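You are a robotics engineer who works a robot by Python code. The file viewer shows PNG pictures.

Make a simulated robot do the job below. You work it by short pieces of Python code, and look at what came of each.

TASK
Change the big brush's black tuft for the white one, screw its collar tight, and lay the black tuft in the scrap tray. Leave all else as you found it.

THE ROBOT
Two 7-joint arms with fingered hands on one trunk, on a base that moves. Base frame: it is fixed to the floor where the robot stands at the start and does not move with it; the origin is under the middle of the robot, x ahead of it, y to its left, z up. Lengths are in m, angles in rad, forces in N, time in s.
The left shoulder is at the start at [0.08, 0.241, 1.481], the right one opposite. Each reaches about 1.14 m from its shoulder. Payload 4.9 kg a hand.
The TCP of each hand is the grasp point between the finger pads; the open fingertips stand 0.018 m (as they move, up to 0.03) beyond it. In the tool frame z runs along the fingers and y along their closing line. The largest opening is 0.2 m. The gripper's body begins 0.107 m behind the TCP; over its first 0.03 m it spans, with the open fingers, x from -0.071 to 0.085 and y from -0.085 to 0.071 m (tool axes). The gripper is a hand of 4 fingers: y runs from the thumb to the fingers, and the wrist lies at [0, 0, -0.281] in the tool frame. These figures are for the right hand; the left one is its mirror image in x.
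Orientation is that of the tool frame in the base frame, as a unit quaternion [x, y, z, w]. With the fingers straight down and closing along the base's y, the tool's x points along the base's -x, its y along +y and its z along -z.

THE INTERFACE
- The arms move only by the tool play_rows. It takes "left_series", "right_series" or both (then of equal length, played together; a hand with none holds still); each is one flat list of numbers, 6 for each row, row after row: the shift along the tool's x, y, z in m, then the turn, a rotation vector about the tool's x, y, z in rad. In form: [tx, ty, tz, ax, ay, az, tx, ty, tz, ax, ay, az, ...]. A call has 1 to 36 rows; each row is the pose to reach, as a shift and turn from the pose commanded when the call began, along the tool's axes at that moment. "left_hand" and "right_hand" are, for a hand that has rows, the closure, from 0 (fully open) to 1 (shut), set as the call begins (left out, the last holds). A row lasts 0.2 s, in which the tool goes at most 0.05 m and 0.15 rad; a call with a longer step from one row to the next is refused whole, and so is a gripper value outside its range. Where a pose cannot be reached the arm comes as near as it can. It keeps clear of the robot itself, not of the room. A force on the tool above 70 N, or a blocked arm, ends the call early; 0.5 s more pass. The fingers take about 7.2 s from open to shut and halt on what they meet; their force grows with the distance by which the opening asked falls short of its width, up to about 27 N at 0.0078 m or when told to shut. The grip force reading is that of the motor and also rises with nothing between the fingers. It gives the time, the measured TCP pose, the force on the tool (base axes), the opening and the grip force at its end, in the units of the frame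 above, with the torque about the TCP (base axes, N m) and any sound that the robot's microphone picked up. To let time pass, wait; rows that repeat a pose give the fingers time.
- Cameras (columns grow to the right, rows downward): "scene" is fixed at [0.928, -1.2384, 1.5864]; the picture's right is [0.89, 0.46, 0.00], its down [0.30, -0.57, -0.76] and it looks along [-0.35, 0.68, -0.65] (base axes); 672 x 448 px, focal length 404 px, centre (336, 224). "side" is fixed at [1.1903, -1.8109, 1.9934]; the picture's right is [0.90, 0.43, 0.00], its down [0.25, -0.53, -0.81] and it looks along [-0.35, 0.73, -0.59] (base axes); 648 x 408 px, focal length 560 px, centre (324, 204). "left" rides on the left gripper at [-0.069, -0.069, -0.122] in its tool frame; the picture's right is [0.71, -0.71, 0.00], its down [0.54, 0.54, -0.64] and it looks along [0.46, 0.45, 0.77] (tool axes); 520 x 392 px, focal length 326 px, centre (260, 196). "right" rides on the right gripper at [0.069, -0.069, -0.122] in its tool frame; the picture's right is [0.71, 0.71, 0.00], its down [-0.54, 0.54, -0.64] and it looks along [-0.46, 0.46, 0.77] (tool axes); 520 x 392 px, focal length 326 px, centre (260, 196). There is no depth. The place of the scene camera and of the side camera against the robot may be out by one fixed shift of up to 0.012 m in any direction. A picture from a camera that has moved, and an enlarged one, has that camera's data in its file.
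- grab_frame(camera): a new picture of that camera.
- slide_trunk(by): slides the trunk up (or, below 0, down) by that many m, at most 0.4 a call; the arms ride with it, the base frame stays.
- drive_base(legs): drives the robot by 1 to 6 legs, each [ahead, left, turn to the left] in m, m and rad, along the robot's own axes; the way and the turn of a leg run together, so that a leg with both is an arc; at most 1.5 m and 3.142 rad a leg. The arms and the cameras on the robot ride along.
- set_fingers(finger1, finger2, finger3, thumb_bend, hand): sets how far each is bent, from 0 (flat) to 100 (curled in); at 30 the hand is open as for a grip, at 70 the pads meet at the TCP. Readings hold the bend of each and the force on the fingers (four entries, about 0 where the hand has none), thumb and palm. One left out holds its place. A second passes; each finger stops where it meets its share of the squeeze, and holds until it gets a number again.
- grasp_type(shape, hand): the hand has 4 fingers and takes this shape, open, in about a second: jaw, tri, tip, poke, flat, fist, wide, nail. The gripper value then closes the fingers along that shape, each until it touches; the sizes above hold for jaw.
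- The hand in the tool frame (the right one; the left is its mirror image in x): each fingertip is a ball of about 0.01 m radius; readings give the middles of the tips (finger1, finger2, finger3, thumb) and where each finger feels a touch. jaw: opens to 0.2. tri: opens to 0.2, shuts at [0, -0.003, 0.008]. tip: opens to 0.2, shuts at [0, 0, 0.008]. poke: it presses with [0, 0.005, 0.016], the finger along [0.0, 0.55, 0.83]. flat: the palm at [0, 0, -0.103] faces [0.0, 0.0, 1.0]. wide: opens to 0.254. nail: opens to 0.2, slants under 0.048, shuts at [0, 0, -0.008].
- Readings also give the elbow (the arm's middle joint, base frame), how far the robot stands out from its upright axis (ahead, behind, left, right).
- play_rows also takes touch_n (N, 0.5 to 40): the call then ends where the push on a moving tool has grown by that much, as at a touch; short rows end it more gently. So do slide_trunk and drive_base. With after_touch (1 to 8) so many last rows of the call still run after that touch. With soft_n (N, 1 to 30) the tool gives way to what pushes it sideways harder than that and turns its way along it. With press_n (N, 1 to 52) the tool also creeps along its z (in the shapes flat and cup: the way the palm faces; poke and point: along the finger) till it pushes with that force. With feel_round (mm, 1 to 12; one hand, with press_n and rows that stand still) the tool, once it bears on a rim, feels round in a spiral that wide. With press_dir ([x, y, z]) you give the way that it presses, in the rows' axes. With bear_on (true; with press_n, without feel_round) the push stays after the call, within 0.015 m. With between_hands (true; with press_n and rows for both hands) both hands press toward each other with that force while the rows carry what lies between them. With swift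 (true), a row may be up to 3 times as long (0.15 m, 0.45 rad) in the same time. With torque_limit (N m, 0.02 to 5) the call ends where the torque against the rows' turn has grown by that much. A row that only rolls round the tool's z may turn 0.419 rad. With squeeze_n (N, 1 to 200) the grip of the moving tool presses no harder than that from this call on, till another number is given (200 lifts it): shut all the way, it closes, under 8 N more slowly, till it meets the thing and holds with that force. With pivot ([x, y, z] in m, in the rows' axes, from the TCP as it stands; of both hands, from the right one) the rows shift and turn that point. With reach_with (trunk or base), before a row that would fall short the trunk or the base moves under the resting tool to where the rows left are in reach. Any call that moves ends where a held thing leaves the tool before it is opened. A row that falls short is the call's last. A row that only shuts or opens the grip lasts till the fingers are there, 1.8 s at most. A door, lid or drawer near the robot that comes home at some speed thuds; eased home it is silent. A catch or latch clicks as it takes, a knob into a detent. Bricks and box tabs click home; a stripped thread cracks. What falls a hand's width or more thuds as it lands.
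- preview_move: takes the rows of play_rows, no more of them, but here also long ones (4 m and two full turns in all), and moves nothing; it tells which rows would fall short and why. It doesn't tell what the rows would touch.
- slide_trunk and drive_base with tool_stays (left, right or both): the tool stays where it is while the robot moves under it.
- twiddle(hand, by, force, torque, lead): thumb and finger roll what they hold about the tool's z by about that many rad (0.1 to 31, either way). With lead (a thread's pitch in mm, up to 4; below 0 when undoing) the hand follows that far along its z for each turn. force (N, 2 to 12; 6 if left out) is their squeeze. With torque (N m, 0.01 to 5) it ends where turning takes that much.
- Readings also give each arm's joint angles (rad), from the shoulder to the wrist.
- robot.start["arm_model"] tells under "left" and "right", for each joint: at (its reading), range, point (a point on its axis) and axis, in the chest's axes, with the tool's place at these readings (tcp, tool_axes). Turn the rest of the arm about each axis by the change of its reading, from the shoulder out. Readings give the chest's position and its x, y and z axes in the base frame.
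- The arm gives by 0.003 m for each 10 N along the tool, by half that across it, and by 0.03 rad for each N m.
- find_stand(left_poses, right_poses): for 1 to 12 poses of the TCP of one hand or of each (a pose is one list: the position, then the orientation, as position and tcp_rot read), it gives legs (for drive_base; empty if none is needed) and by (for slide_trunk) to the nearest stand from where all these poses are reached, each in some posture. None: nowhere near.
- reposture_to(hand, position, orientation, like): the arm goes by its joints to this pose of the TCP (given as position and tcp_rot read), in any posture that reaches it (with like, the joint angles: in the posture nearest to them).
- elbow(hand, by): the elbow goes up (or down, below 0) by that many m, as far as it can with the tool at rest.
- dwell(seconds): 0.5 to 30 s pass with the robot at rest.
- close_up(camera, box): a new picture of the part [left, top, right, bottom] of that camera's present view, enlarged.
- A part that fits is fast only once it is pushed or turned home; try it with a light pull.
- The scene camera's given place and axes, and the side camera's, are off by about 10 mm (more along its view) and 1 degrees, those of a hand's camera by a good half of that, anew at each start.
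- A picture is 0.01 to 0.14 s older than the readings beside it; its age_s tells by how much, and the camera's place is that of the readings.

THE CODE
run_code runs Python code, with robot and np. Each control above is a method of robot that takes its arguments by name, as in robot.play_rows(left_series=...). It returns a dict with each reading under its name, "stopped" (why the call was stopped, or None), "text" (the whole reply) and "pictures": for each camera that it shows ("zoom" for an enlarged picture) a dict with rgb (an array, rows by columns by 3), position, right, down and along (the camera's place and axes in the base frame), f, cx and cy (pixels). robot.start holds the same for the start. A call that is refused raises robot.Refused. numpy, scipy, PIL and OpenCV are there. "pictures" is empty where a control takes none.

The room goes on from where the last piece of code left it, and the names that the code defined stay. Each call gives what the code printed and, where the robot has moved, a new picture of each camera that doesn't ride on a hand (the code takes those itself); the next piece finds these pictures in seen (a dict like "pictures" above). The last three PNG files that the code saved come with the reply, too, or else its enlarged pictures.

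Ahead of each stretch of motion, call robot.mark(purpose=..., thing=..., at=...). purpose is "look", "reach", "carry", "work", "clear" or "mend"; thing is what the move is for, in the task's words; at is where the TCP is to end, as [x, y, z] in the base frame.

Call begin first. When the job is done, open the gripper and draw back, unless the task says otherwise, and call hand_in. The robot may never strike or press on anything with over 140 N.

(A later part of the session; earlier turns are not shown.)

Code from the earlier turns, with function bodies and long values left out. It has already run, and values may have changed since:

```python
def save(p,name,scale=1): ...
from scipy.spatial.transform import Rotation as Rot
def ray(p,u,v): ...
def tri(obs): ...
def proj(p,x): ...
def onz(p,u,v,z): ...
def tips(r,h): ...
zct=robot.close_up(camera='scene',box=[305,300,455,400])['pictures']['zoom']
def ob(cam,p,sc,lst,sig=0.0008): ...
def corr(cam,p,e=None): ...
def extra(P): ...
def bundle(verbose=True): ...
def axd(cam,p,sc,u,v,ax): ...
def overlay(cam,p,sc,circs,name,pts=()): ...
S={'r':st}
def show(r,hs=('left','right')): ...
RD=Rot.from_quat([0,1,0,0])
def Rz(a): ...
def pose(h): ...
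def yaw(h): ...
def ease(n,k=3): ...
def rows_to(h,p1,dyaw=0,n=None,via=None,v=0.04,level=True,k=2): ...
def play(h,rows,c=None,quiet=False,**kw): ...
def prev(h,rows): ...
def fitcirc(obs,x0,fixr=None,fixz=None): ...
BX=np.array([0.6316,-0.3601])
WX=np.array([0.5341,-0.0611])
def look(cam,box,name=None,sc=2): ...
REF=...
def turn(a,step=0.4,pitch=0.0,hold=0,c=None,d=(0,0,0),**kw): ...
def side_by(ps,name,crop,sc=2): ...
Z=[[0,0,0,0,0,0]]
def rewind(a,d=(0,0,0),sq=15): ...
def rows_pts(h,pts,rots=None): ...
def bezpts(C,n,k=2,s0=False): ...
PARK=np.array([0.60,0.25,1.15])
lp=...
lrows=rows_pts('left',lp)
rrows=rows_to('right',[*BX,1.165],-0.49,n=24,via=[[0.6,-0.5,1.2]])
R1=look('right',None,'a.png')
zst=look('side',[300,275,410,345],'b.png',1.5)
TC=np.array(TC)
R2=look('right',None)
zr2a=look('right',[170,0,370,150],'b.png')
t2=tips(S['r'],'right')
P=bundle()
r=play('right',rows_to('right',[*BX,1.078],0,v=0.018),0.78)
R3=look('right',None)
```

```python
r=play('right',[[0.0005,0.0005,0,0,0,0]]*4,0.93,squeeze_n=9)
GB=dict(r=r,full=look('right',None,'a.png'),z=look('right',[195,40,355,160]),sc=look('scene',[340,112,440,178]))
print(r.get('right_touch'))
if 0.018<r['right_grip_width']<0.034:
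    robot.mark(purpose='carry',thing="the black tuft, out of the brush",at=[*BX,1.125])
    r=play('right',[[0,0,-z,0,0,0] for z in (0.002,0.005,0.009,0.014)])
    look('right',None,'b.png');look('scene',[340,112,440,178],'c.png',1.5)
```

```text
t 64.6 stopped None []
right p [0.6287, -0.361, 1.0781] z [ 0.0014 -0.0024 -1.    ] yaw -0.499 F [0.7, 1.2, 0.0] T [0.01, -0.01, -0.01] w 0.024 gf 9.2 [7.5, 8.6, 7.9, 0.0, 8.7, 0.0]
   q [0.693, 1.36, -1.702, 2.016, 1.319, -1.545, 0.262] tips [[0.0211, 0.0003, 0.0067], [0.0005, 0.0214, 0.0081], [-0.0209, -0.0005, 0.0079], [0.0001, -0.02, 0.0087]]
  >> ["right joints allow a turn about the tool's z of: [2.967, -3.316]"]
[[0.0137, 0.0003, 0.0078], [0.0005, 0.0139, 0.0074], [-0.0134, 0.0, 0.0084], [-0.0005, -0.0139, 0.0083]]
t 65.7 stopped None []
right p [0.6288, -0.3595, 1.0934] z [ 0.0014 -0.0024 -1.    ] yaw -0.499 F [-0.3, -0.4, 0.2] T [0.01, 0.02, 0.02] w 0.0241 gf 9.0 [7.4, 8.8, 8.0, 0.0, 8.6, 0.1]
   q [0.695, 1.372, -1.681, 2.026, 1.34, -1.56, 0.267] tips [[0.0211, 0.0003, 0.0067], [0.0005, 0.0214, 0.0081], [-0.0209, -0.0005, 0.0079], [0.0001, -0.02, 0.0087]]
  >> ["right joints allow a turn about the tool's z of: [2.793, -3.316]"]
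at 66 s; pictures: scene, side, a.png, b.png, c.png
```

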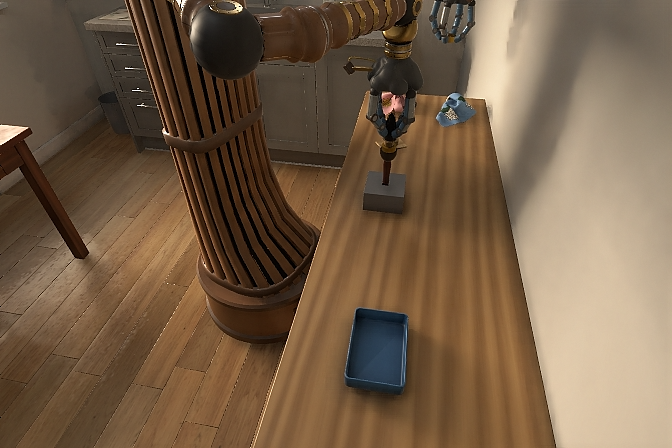

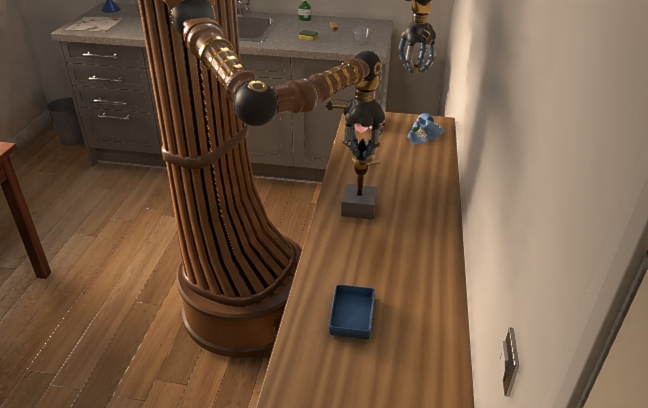

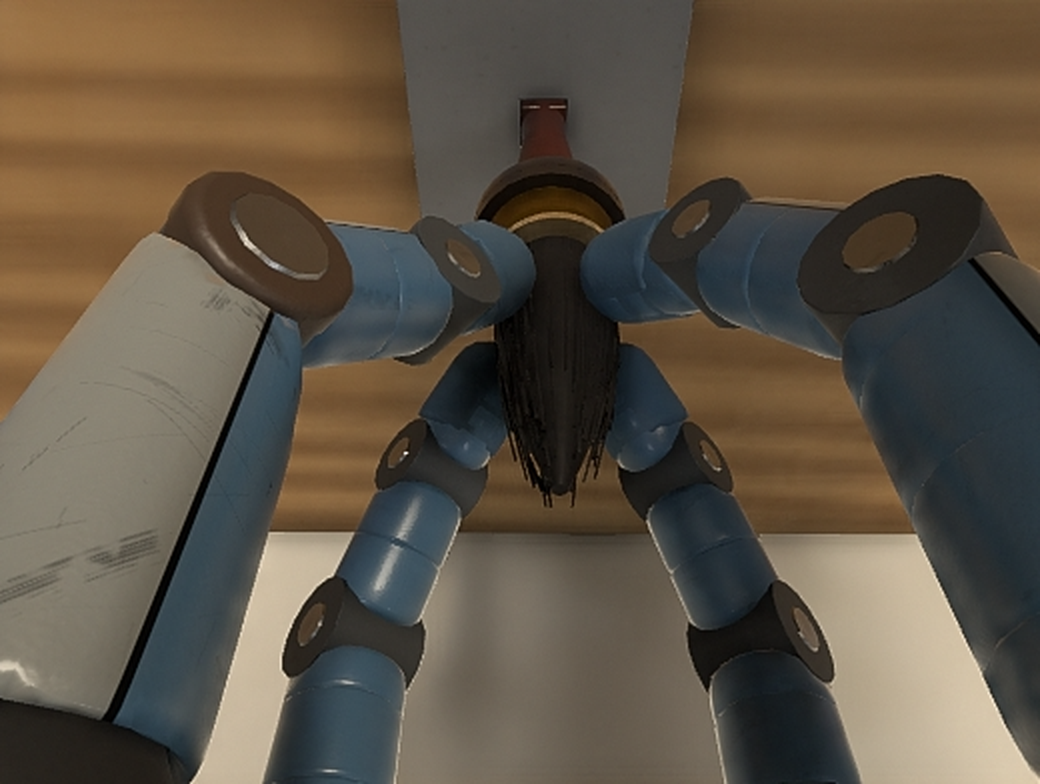

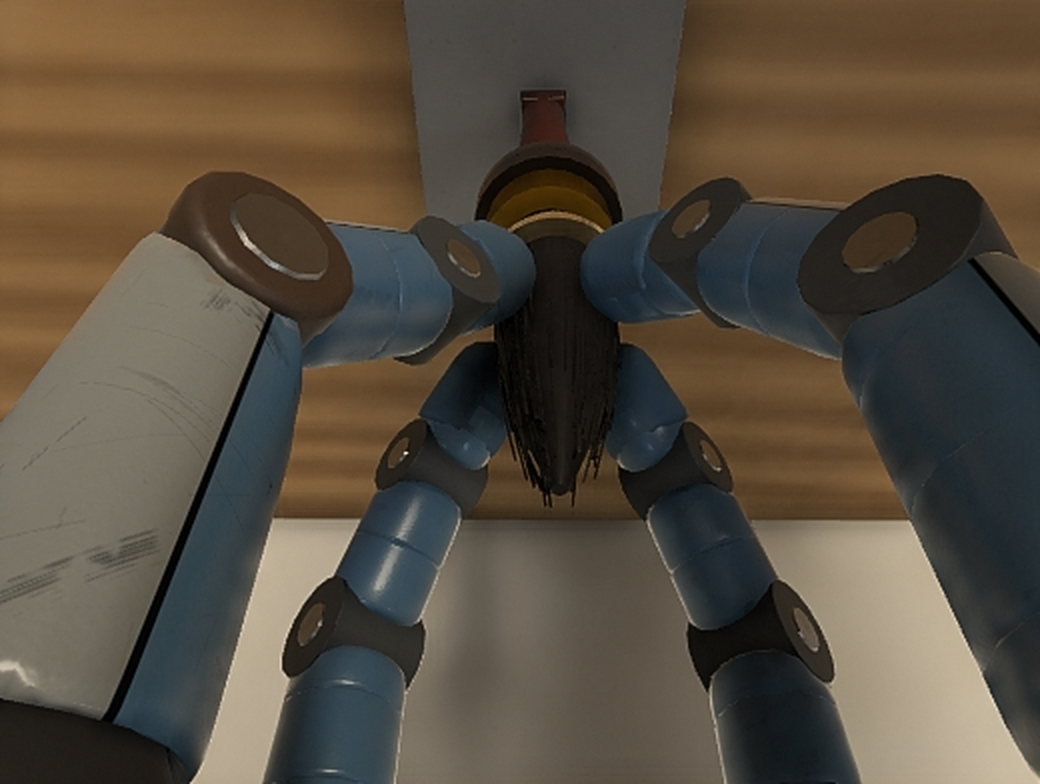

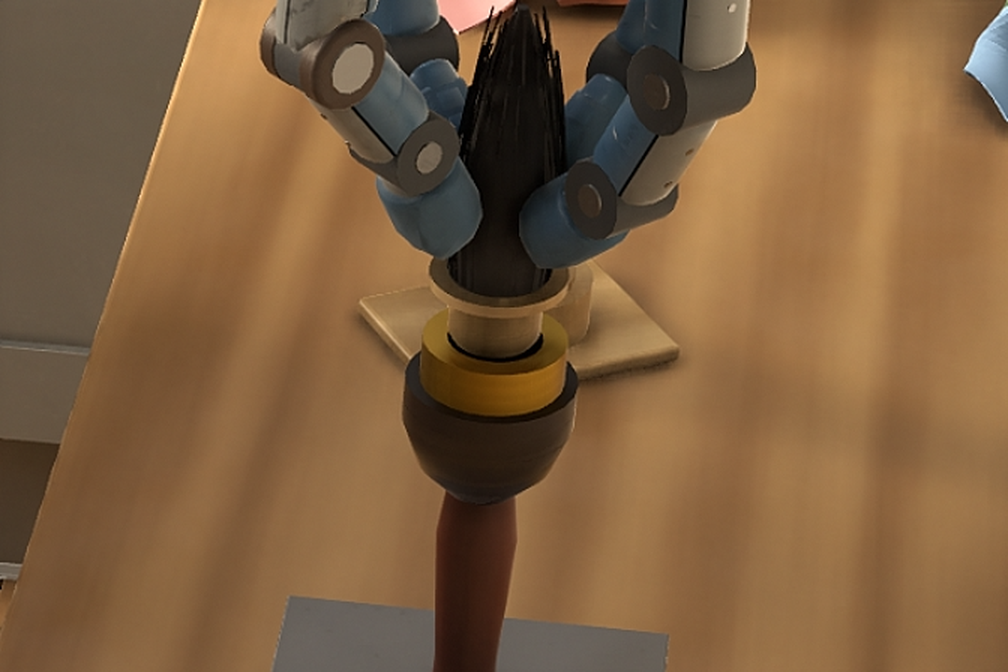

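```python
TCc=TC.mean(0);u=(TC[2]+TC[3]-TC[0]-TC[1]);u[2]=0;u/=np.linalg.norm(u);print(u)
th=np.radians(38)
axis=np.cross([0,0,-1],u)
ydes=np.arctan2(u[1],u[0])+np.pi/4
RT=Rot.from_rotvec(axis*th)*Rz(ydes)*RD;print(ydes,RT.apply([0,0,1]))
plug=np.array([TCc[0],TCc[1],0.863+0.012*np.sin(th)])+0.045*u
PT=plug-0.053*RT.apply([0,0,1]);print(PT)
p0,R0r=pose('right')
pts=[p0+[0,0,z] for z in (0.006,0.015,0.028)]
n=20
pts+=bezpts([pts[-1],pts[-1]+[0,0,0.05],[0.70,-0.55,1.15],PT+[0,0,0.16],PT+[0,0,0.03]],n)
dR=(RT*R0r.inv()).as_rotvec()
rots=[R0r]*5+[Rot.from_rotvec(dR*s)*R0r for s in ease(n-2)]
rows=rows_pts('right',pts,rots)
print(np.linalg.norm(np.diff(rows[:,:3],axis=0),axis=1).max());print(np.array(pts)[:9])
t=robot.preview_move(right_series=rows.ravel().tolist())['text'];print(t)
if t.startswith('every row'):
    robot.mark(purpose='carry',thing="the black tuft, to the scrap tray",at=PT.tolist())
    r=play('right',rows)
    look('right',None,'a.png');st1=look('scene',[290,280,470,400],'b.png',1.5);REF['empty']=look('scene',[360,132,416,170],'c.png',1.5)
```

```text
[ 0.3081 -0.9514  0.    ]
-0.4722365625904632 [ 0.1897 -0.5857 -0.788 ]
[ 0.8142 -0.8355  0.9122]
0.03303108858641925
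[[ 0.6288 -0.3595  1.0994]
 [ 0.6288 -0.3595  1.1084]
 [ 0.6288 -0.3595  1.1214]
 [ 0.6302 -0.3631  1.1314]
 [ 0.637  -0.3812  1.1413]
 [ 0.6486 -0.4118  1.1453]
 [ 0.6604 -0.4427  1.1449]
 [ 0.6722 -0.4734  1.142 ]
 [ 0.684  -0.5039  1.1376]]
every row is in reach
right fingertips at the last pose, as now bent (base frame): [[0.8, -0.832, 0.924], [0.828, -0.824, 0.923], [0.835, -0.846, 0.941], [0.807, -0.855, 0.941]]
t 71.5 stopped None []
right p [0.8157, -0.8352, 0.9382] z [ 0.1903 -0.5833 -0.7896] yaw -0.582 F [-1.1, -0.5, -0.5] T [0.01, -0.04, 0.0] w 0.0242 gf 9.2 [6.4, 8.5, 7.9, 0.1, 8.4, 0.0]
   q [0.881, 1.361, -2.056, 1.335, 0.787, -1.292, -0.3] tips [[0.0217, -0.0002, 0.0079], [0.0004, 0.0222, 0.007], [-0.0209, -0.0005, 0.0079], [0.0001, -0.02, 0.0087]]
  >> ["right joints allow a turn about the tool's z of: [4.189, -2.793]"]
at 72 s; pictures: scene, side, a.png, b.png, c.png
```

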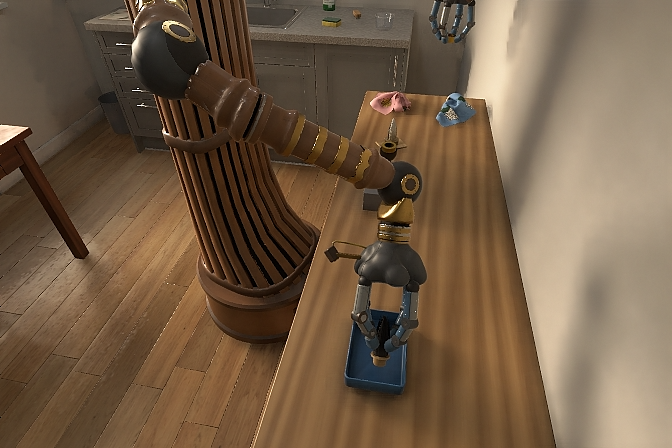

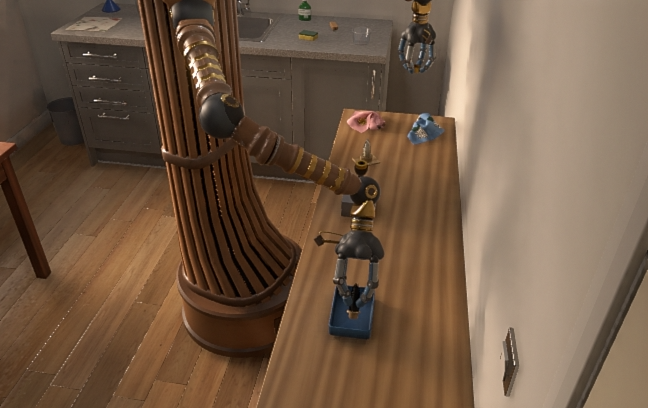

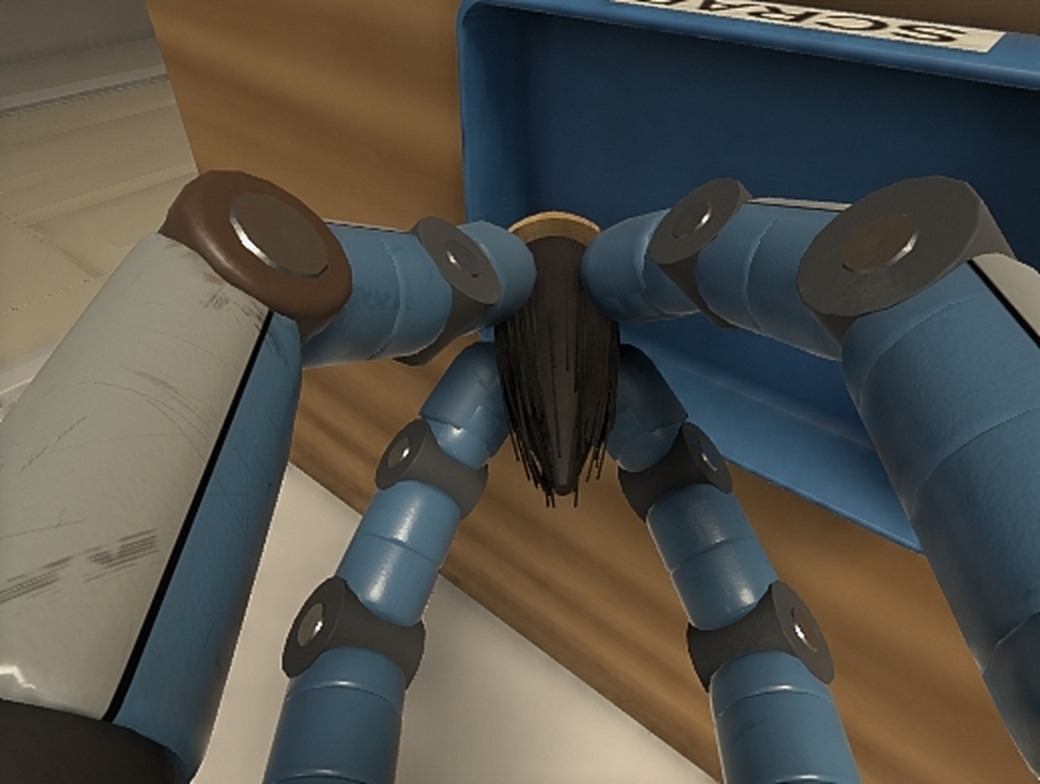

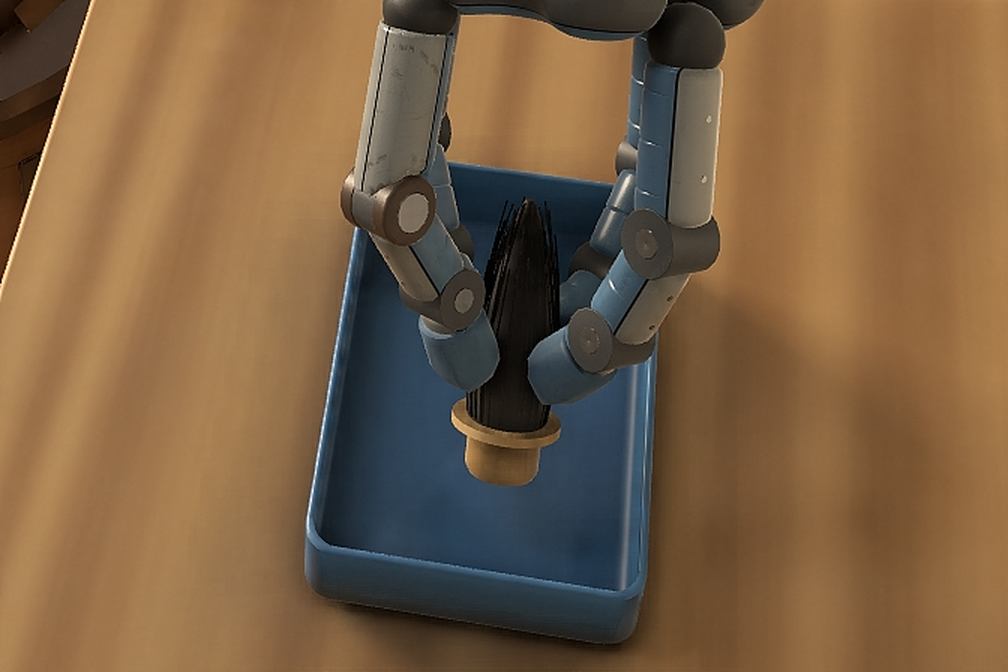

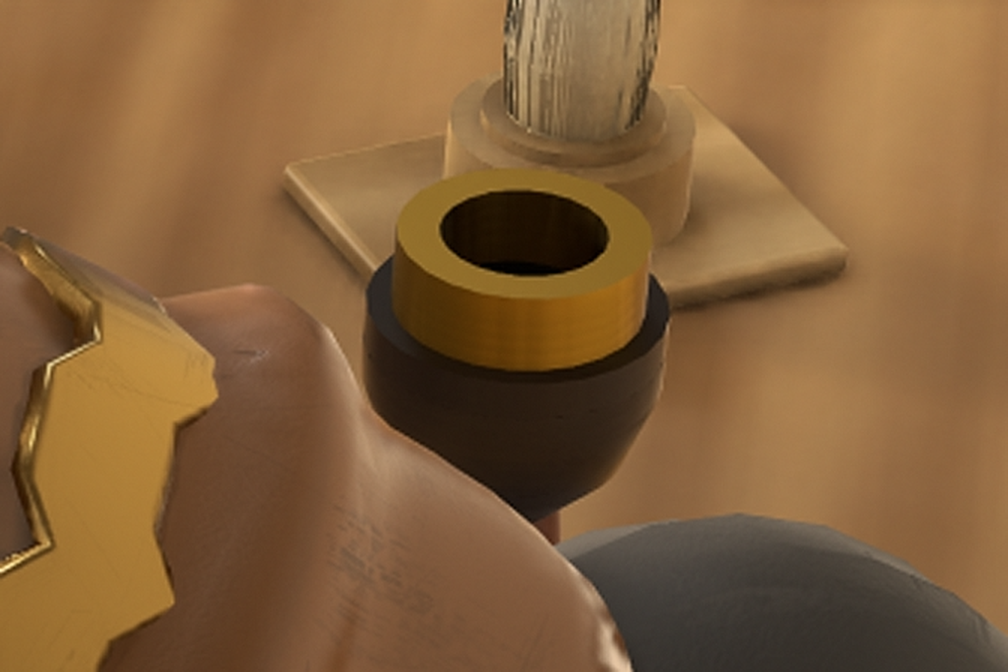

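```python
p0,R0r=pose('right');print(proj(corr('scene',st1),p0+R0r.apply([0,0,0.032]))*1.5)
tgt=np.array([0.8138,-0.8355,0.9115])
r=play('right',rows_pts('right',[p0+(tgt-p0)*s for s in ease(7,1)]),touch_n=3)
robot.mark(purpose='clear',thing="the black tuft in the scrap tray",at=tgt.tolist())
r=play('right',Z,0.77)
look('right',None,'a.png');st1=look('scene',[290,280,470,400],'b.png',1.5)
```

```text
[495.7486 419.3283]
t 73.4 stopped None []
right p [0.8161, -0.8343, 0.9122] z [ 0.1856 -0.5849 -0.7896] yaw -0.585 F [-0.5, 0.2, -0.4] T [0.03, -0.02, 0.0] w 0.0242 gf 9.2 [6.5, 8.4, 7.9, 0.1, 8.4, 0.0]
   q [0.867, 1.321, -2.066, 1.288, 0.761, -1.267, -0.297] tips [[0.0217, -0.0002, 0.0079], [0.0004, 0.0222, 0.007], [-0.0209, -0.0005, 0.0079], [0.0001, -0.02, 0.0087]]
  >> ["right joints allow a turn about the tool's z of: [4.014, -2.793]"]
t 75.1 stopped None []
right p [0.8159, -0.8343, 0.9123] z [ 0.1891 -0.5815 -0.7912] yaw -0.581 F [-1.0, -0.4, 1.0] T [0.02, 0.0, 0.01] w 0.0466 gf 0.1 [0.0, 0.3, 0.0, 0.0, 0.1, 0.1]
   q [0.869, 1.321, -2.066, 1.29, 0.761, -1.267, -0.297] tips [[0.0324, -0.0002, 0.0082], [-0.0001, 0.0319, 0.0079], [-0.033, -0.0002, 0.0079], [-0.0001, -0.033, 0.0075]]
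  >> ["right joints allow a turn about the tool's z of: [4.014, -2.793]"]
at 75 s; pictures: scene, side, a.png, b.png
```

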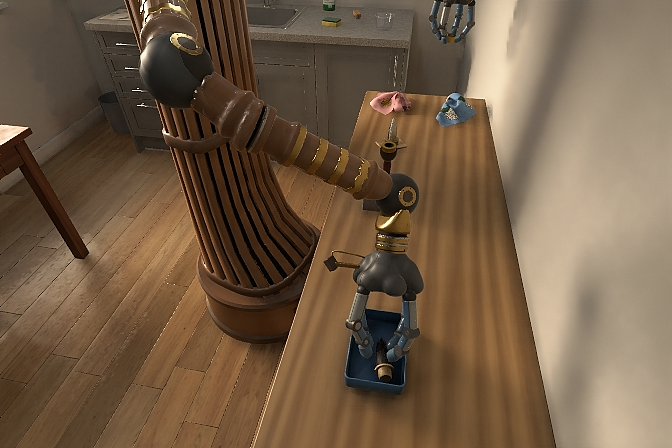

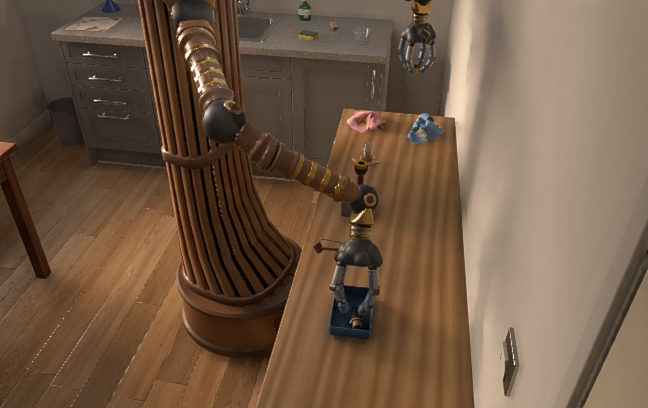

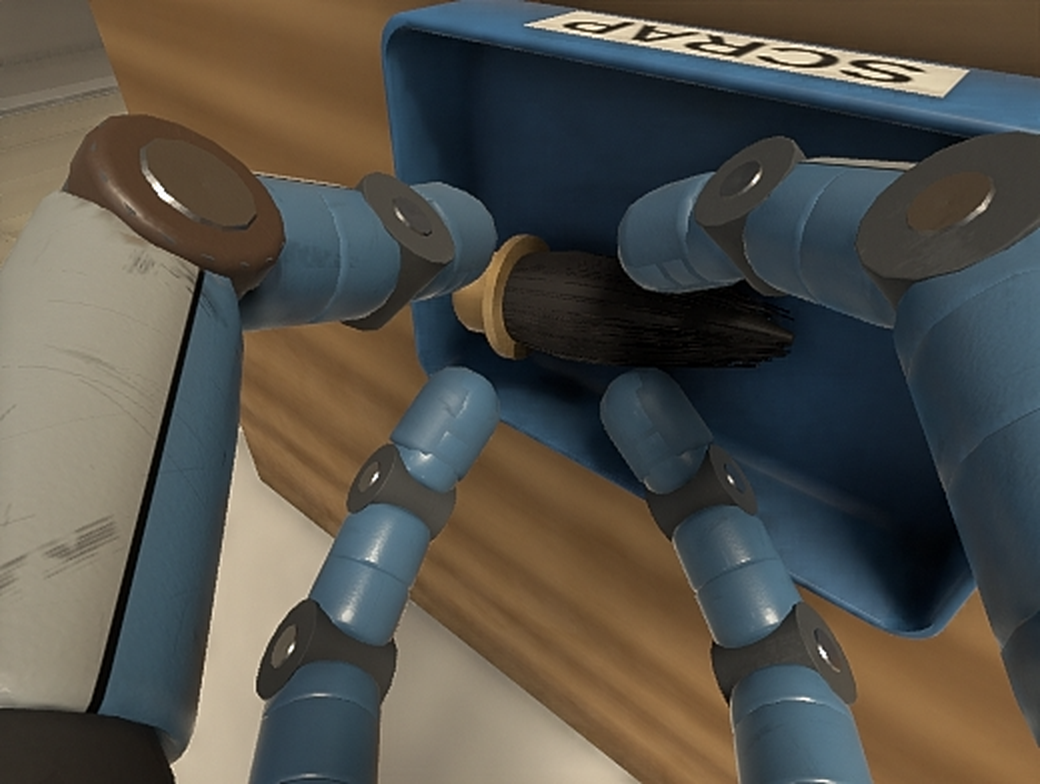

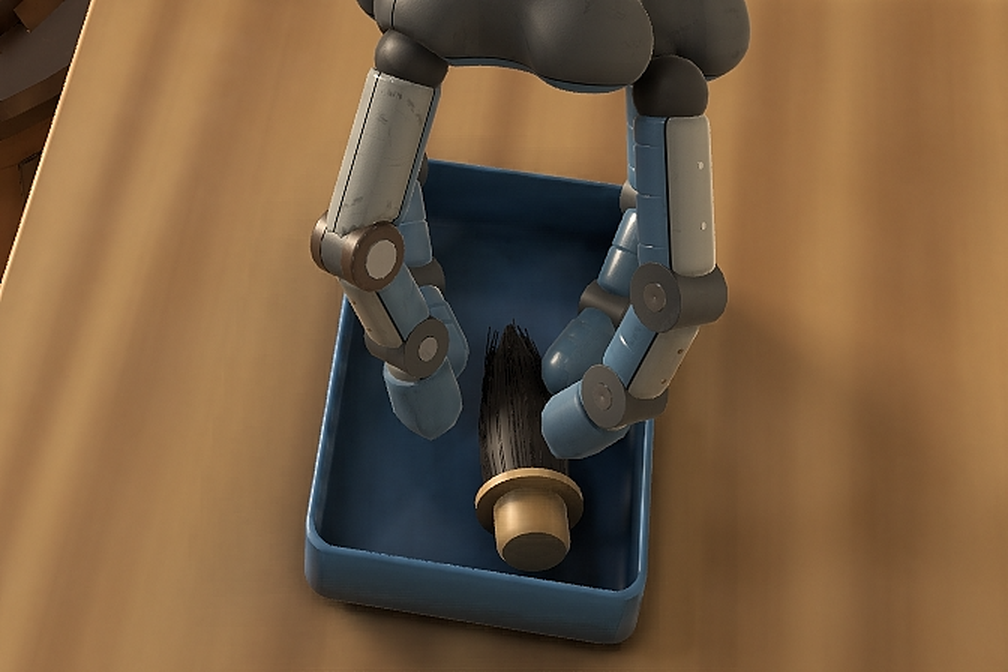

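```python
p0,R0r=pose('right');RG=Rz(-0.499)*RD
pts=[p0+[0,0,z] for z in (0.008,0.025)]
n=26
pts+=bezpts([pts[-1],pts[-1]+[-0.01,0.03,0.25],[0.65,-0.42,1.20],[0.54,-0.09,1.18],[*WX,1.005]],n,k=1)
dR=(RG*R0r.inv()).as_rotvec()
rots=[R0r]*3+[Rot.from_rotvec(dR*s)*R0r for s in ease(12)]+[RG]*(n-13)
rows=rows_pts('right',pts,rots)
print(np.linalg.norm(np.diff(rows[:,:3],axis=0),axis=1).max());A=np.array(pts);near=A[np.hypot(*(A[:,:2]-BX).T)<0.15];print(near)
t=robot.preview_move(right_series=rows.ravel().tolist())['text'];print(t)
if t.startswith('every row') and near[:,2].min()>1.10:
    robot.mark(purpose='reach',thing="the white tuft",at=[*WX,0.921])
    r=play('right',rows)
    R4=look('right',None);overlay('right',R4,2,[(WX,0.888,0.018)],'a.png',[P[k] for k in ['p+x','p-x','p+y','p-y','wt']])
    look('scene',[290,280,470,400],'b.png',1.5);look('scene',[340,95,440,165],'c.png',1.5)
```

```text
0.039272646210592496
[[ 0.6755 -0.4666  1.162 ]
 [ 0.6619 -0.4298  1.1634]
 [ 0.6484 -0.3929  1.1632]
 [ 0.6349 -0.3561  1.1614]
 [ 0.6216 -0.3193  1.1581]
 [ 0.6085 -0.2826  1.1529]
 [ 0.5956 -0.2462  1.1457]]
every row is in reach
right fingertips at the last pose, as now bent (base frame): [[0.506, -0.046, 0.996], [0.55, -0.033, 0.996], [0.563, -0.077, 0.996], [0.519, -0.09, 0.996]]
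t 81.7 stopped None []
right p [0.5338, -0.059, 1.005] z [ 0.0019 -0.0005 -1.    ] yaw -0.504 F [-0.1, -0.3, 0.1] T [0.02, -0.01, 0.0] w 0.0466 gf 0.0 [0.0, 0.0, 0.0, 0.0, 0.1, 0.0]
   q [0.021, 1.276, -1.73, 1.717, 1.246, -1.461, 0.665] tips [[0.0324, -0.0002, 0.0082], [-0.0001, 0.0331, 0.0078], [-0.033, -0.0002, 0.0079], [-0.0001, -0.033, 0.0075]]
  >> ["right joints allow a turn about the tool's z of: [2.618, -3.665]"]
at 82 s; pictures: scene, side, a.png, b.png, c.png
```

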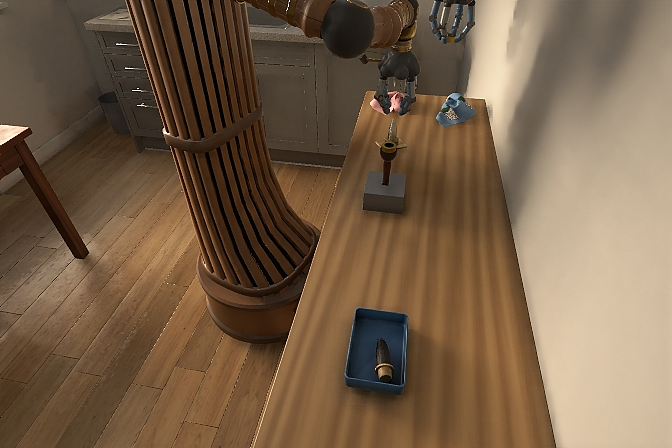

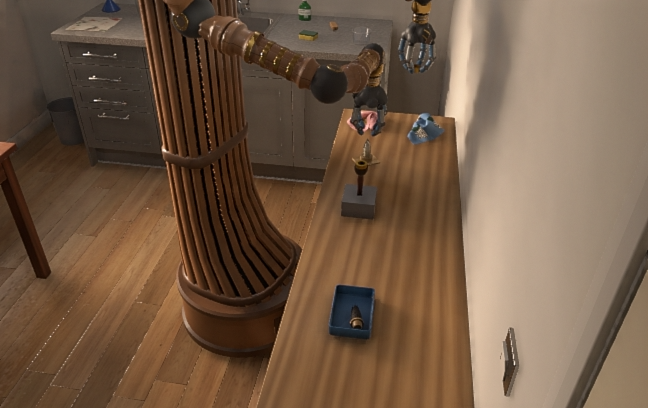

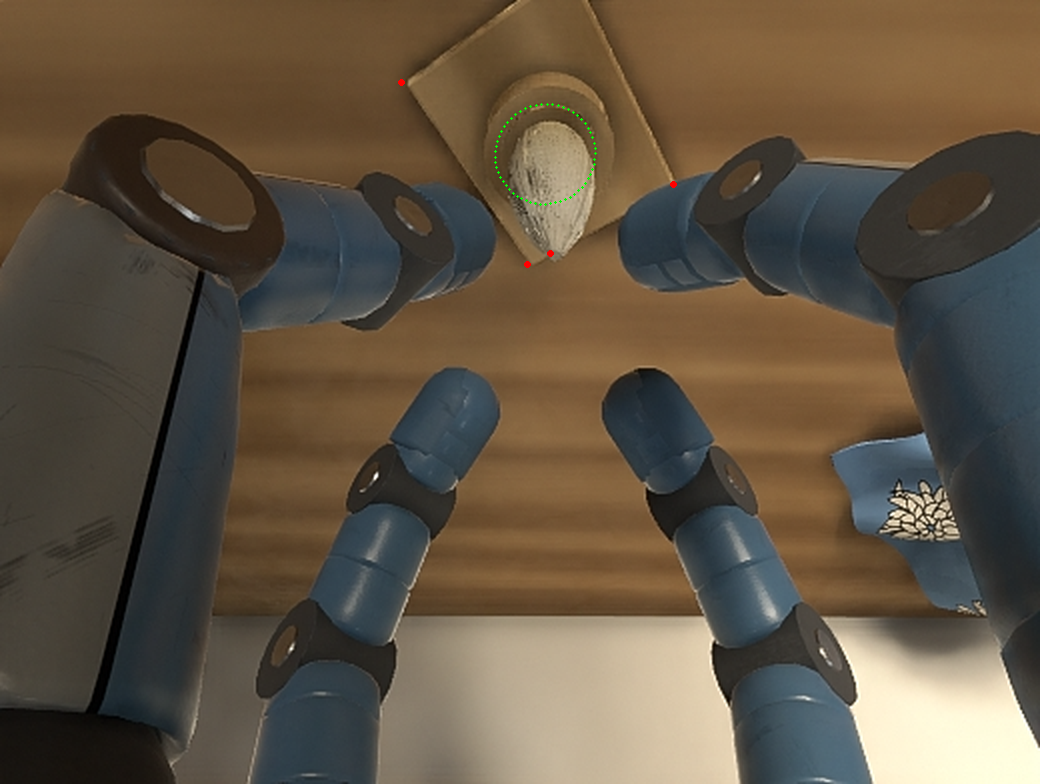

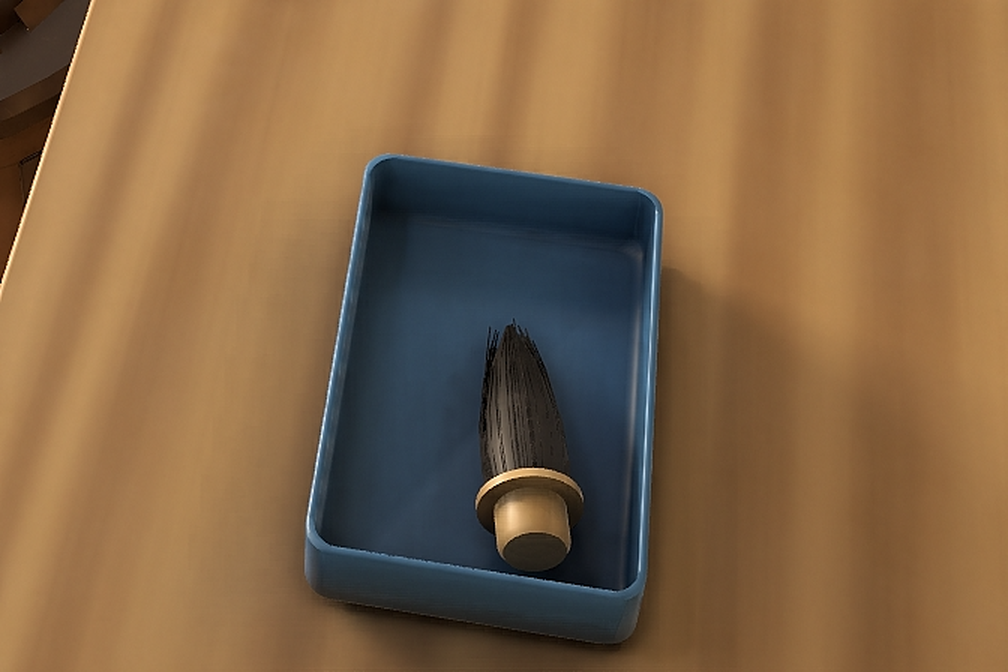

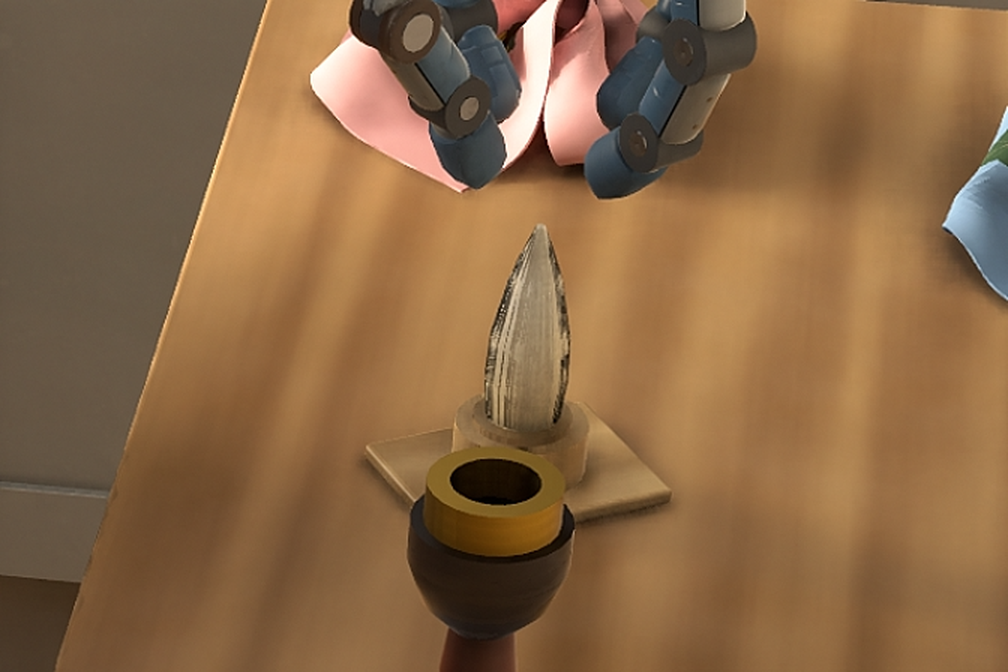

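```python
w=onz(corr('right',R4),554/2,256/2,0.9606);print(w)
r=play('right',rows_to('right',[w[0],w[1],0.9207],0,v=0.018))
def axis_pts(h,zs): 
    p,R=pose(h);return [p+R.apply([0,0,z]) for z in zs]
R5=look('right',None);overlay('right',R5,2,[(axis_pts('right',[0.032])[0][:2],axis_pts('right',[0.032])[0][2],0.018)],'a.png',axis_pts('right',[-0.04]))
```

```text
[ 0.5346 -0.0598  0.9606]
t 83.8 stopped None []
right p [0.5363, -0.0606, 0.9193] z [ 0.0019 -0.0005 -1.    ] yaw -0.504 F [1.1, -0.6, -0.4] T [0.0, 0.01, -0.03] w 0.0466 gf 0.1 [0.0, 0.0, 0.1, 0.0, 0.0, 0.0]
   q [0.005, 1.175, -1.803, 1.602, 1.152, -1.367, 0.614] tips [[0.0324, -0.0002, 0.0082], [-0.0001, 0.0331, 0.0078], [-0.033, -0.0002, 0.0079], [-0.0001, -0.033, 0.0075]]
  >> ["right joints allow a turn about the tool's z of: [2.967, -3.665]"]
at 84 s; pictures: scene, side, a.png
```

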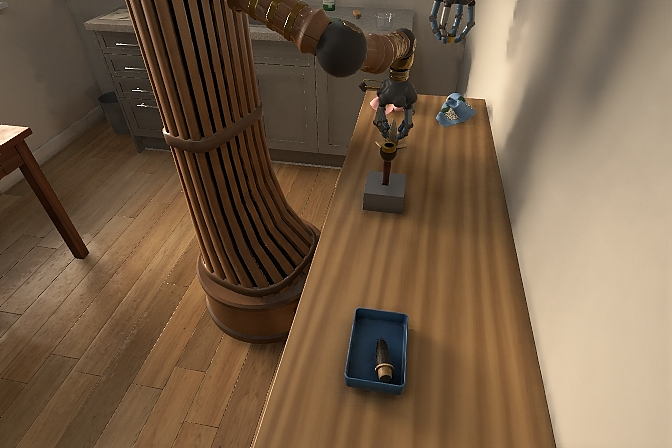

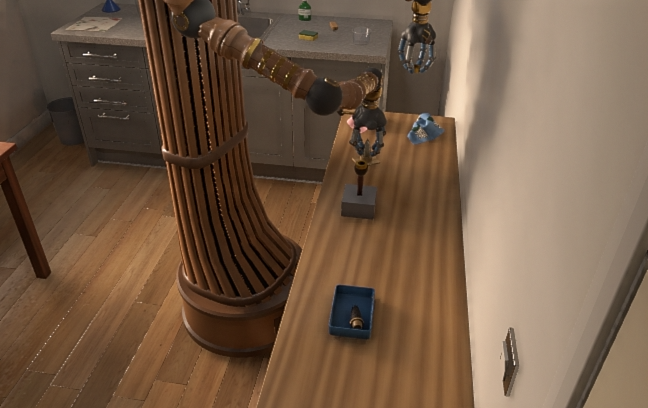

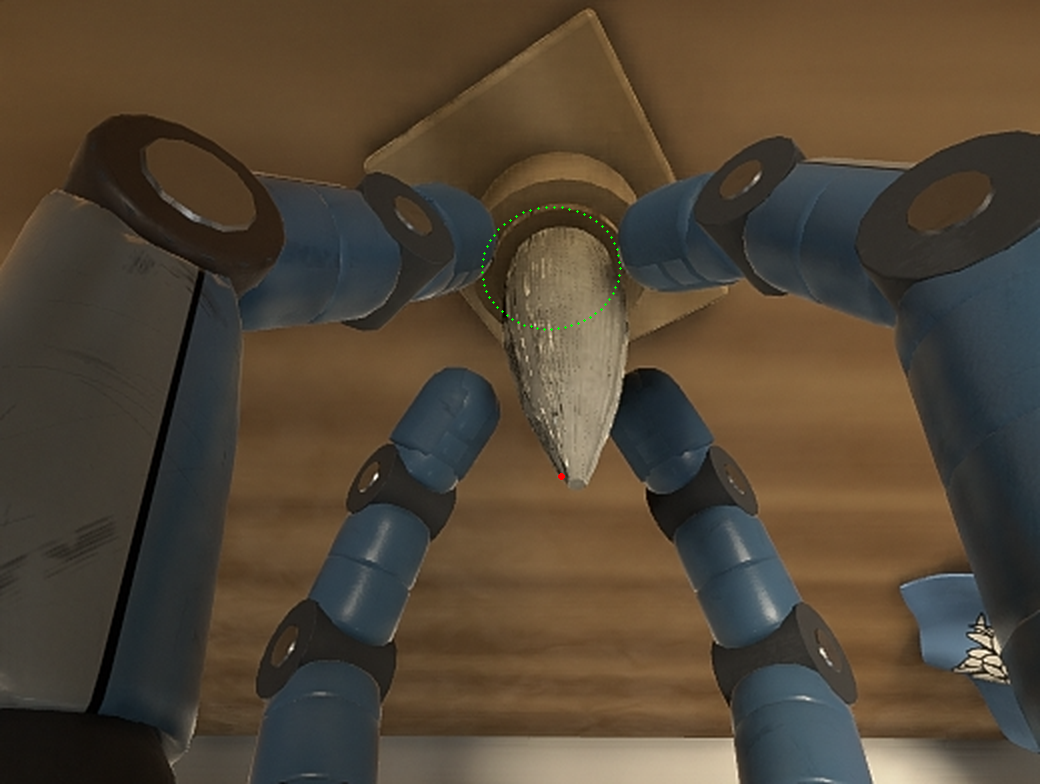

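```python
r=play('right',[[0.0026,0.0009,0,0,0,0]]*4,0.93,squeeze_n=9)
print(r.get('right_touch'))
GW=dict(r=r,full=look('right',None,'a.png'),z=look('right',[195,40,355,160]))
if 0.018<r['right_grip_width']<0.034:
    robot.mark(purpose='carry',thing="the white tuft, into the big brush",at=[*BX,1.078])
    r=play('right',[[0,0,-z,0,0,0] for z in (0.002,0.006,0.011,0.018,0.027,0.038)])
    look('right',None,'b.png');look('side',[325,120,405,180],'c.png',1.5)
```

```text
t 85.1 stopped None []
right p [0.5327, -0.0596, 0.9198] z [ 0.0019 -0.0005 -1.    ] yaw -0.504 F [-0.3, 0.3, 0.0] T [0.01, 0.0, -0.03] w 0.0242 gf 6.9 [5.9, 5.8, 5.6, 0.0, 5.6, 0.1]
   q [0.0, 1.173, -1.801, 1.604, 1.15, -1.368, 0.62] tips [[0.0208, 0.0002, 0.0086], [0.0005, 0.0219, 0.0084], [-0.022, -0.0004, 0.0084], [0.0007, -0.0209, 0.0072]]
  >> ["right joints allow a turn about the tool's z of: [2.967, -3.665]"]
[[0.0132, 0.0001, 0.0088], [0.0006, 0.0144, 0.0077], [-0.0148, -0.0003, 0.0084], [-0.0008, -0.0139, 0.0084]]
t 86.9 stopped None []
right p [0.5331, -0.06, 0.9572] z [ 0.0024  0.0014 -1.    ] yaw -0.504 F [1.5, 0.7, -0.5] T [0.0, -0.06, -0.02] w 0.0242 gf 5.7 [6.0, 5.7, 5.7, 0.0, 5.7, 0.0]
   q [0.012, 1.22, -1.77, 1.663, 1.19, -1.414, 0.642] tips [[0.0208, 0.0002, 0.0086], [0.0005, 0.0219, 0.0084], [-0.022, -0.0004, 0.0084], [0.0007, -0.0209, 0.0072]]
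  >> ["right joints allow a turn about the tool's z of: [2.967, -3.665]"]
at 87 s; pictures: scene, side, a.png, b.png, c.png
```

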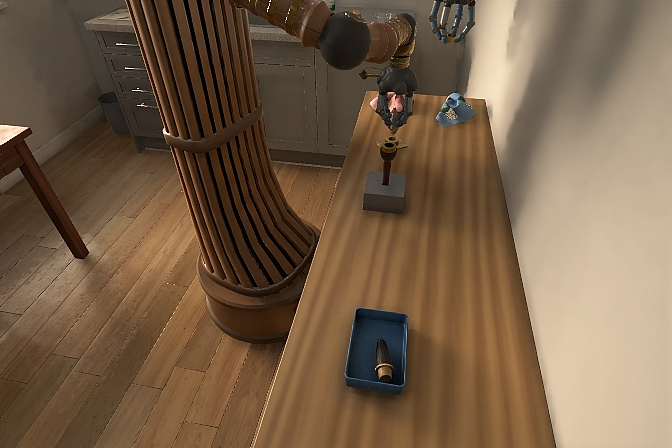

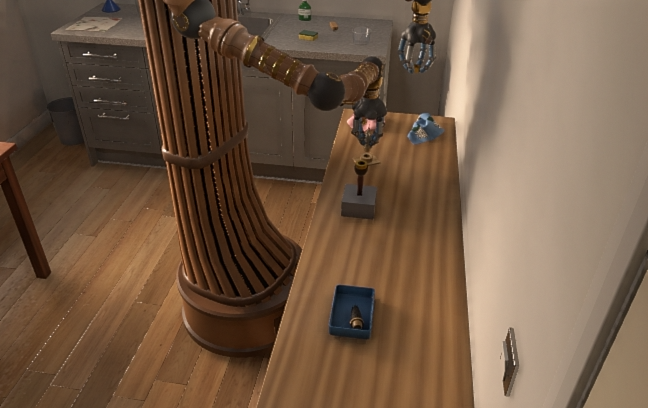

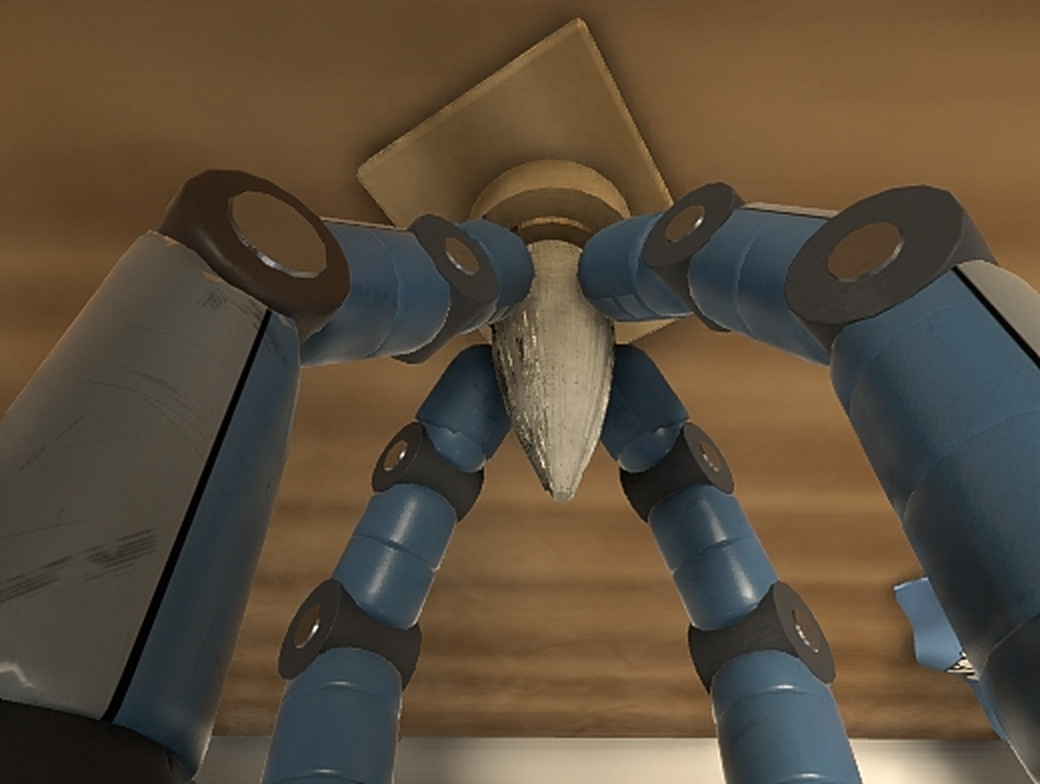

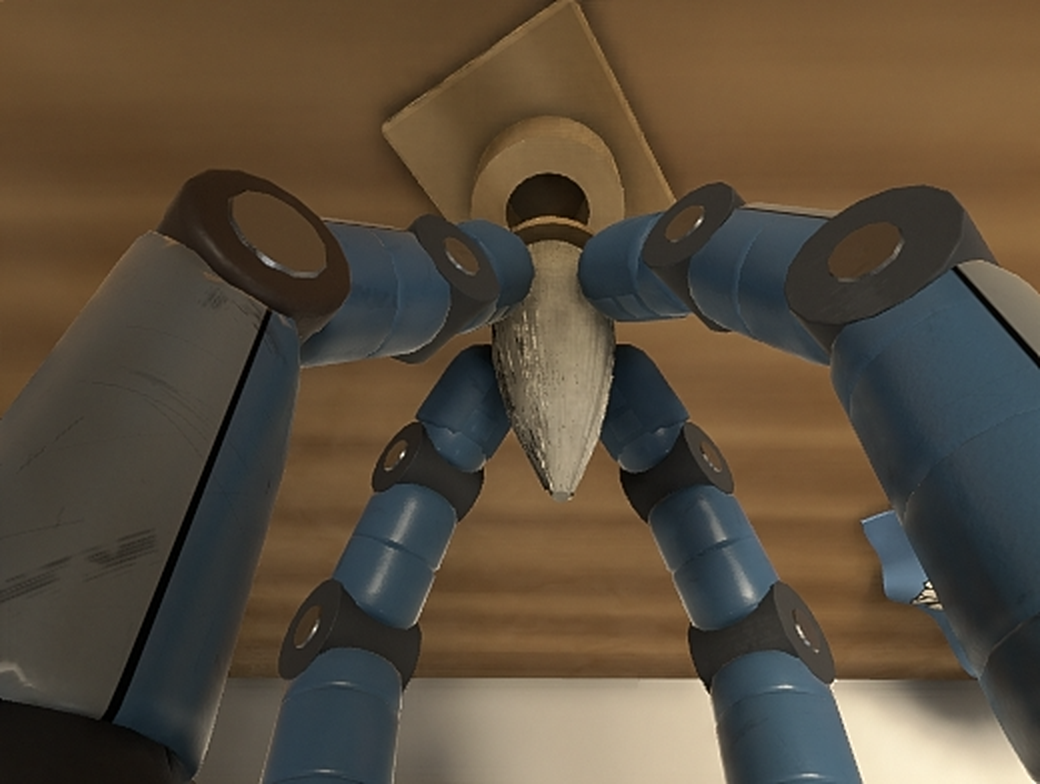

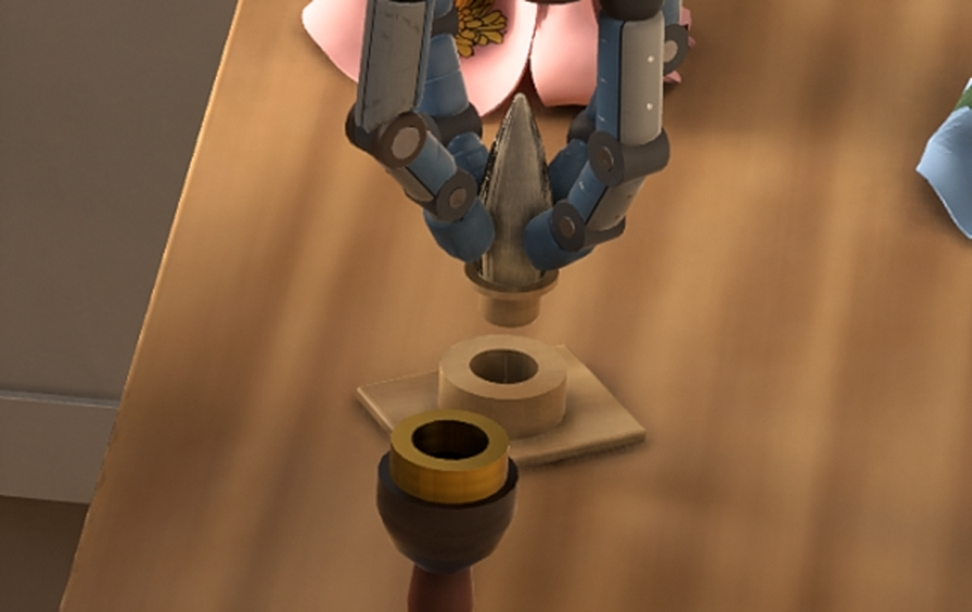

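```python
p0,R0r=pose('right')
tgt=np.array([0.6305,-0.3602,1.102])
rows=rows_to('right',tgt,0,via=[p0+[0.0,-0.02,0.17],tgt+[-0.03,0.10,0.09],tgt+[0,0,0.07]],v=0.03,k=3)
A=p0+R0r.apply(rows[:,:3]);print(A[-7:])
r=play('right',rows)
R6=look('right',None,'a.png');R6z=look('right',[220,50,330,135],'b.png');s13=look('scene',[360,128,416,166],'c.png',1.5);d13=look('side',[338,144,386,174])
```

```text
[[ 0.5981 -0.2613  1.1561]
 [ 0.6075 -0.2894  1.1577]
 [ 0.6168 -0.3173  1.1536]
 [ 0.625  -0.3427  1.1409]
 [ 0.6292 -0.3559  1.1237]
 [ 0.6304 -0.3598  1.1094]
 [ 0.6305 -0.3602  1.102 ]]
t 91.0 stopped None []
right p [0.6319, -0.36, 1.103] z [-0.0019  0.0005 -1.    ] yaw -0.503 F [0.4, 0.5, 0.1] T [-0.02, 0.01, -0.02] w 0.0248 gf 9.2 [8.2, 7.6, 7.7, 0.0, 8.0, 0.0]
   q [0.688, 1.408, -1.677, 2.019, 1.377, -1.545, 0.271] tips [[0.0199, 0.0, 0.0088], [0.0005, 0.0219, 0.0084], [-0.022, -0.0004, 0.0084], [0.0003, -0.0208, 0.0068]]
  >> ["right joints allow a turn about the tool's z of: [2.793, -3.142]"]
at 91 s; pictures: scene, side, a.png, b.png, c.png
```

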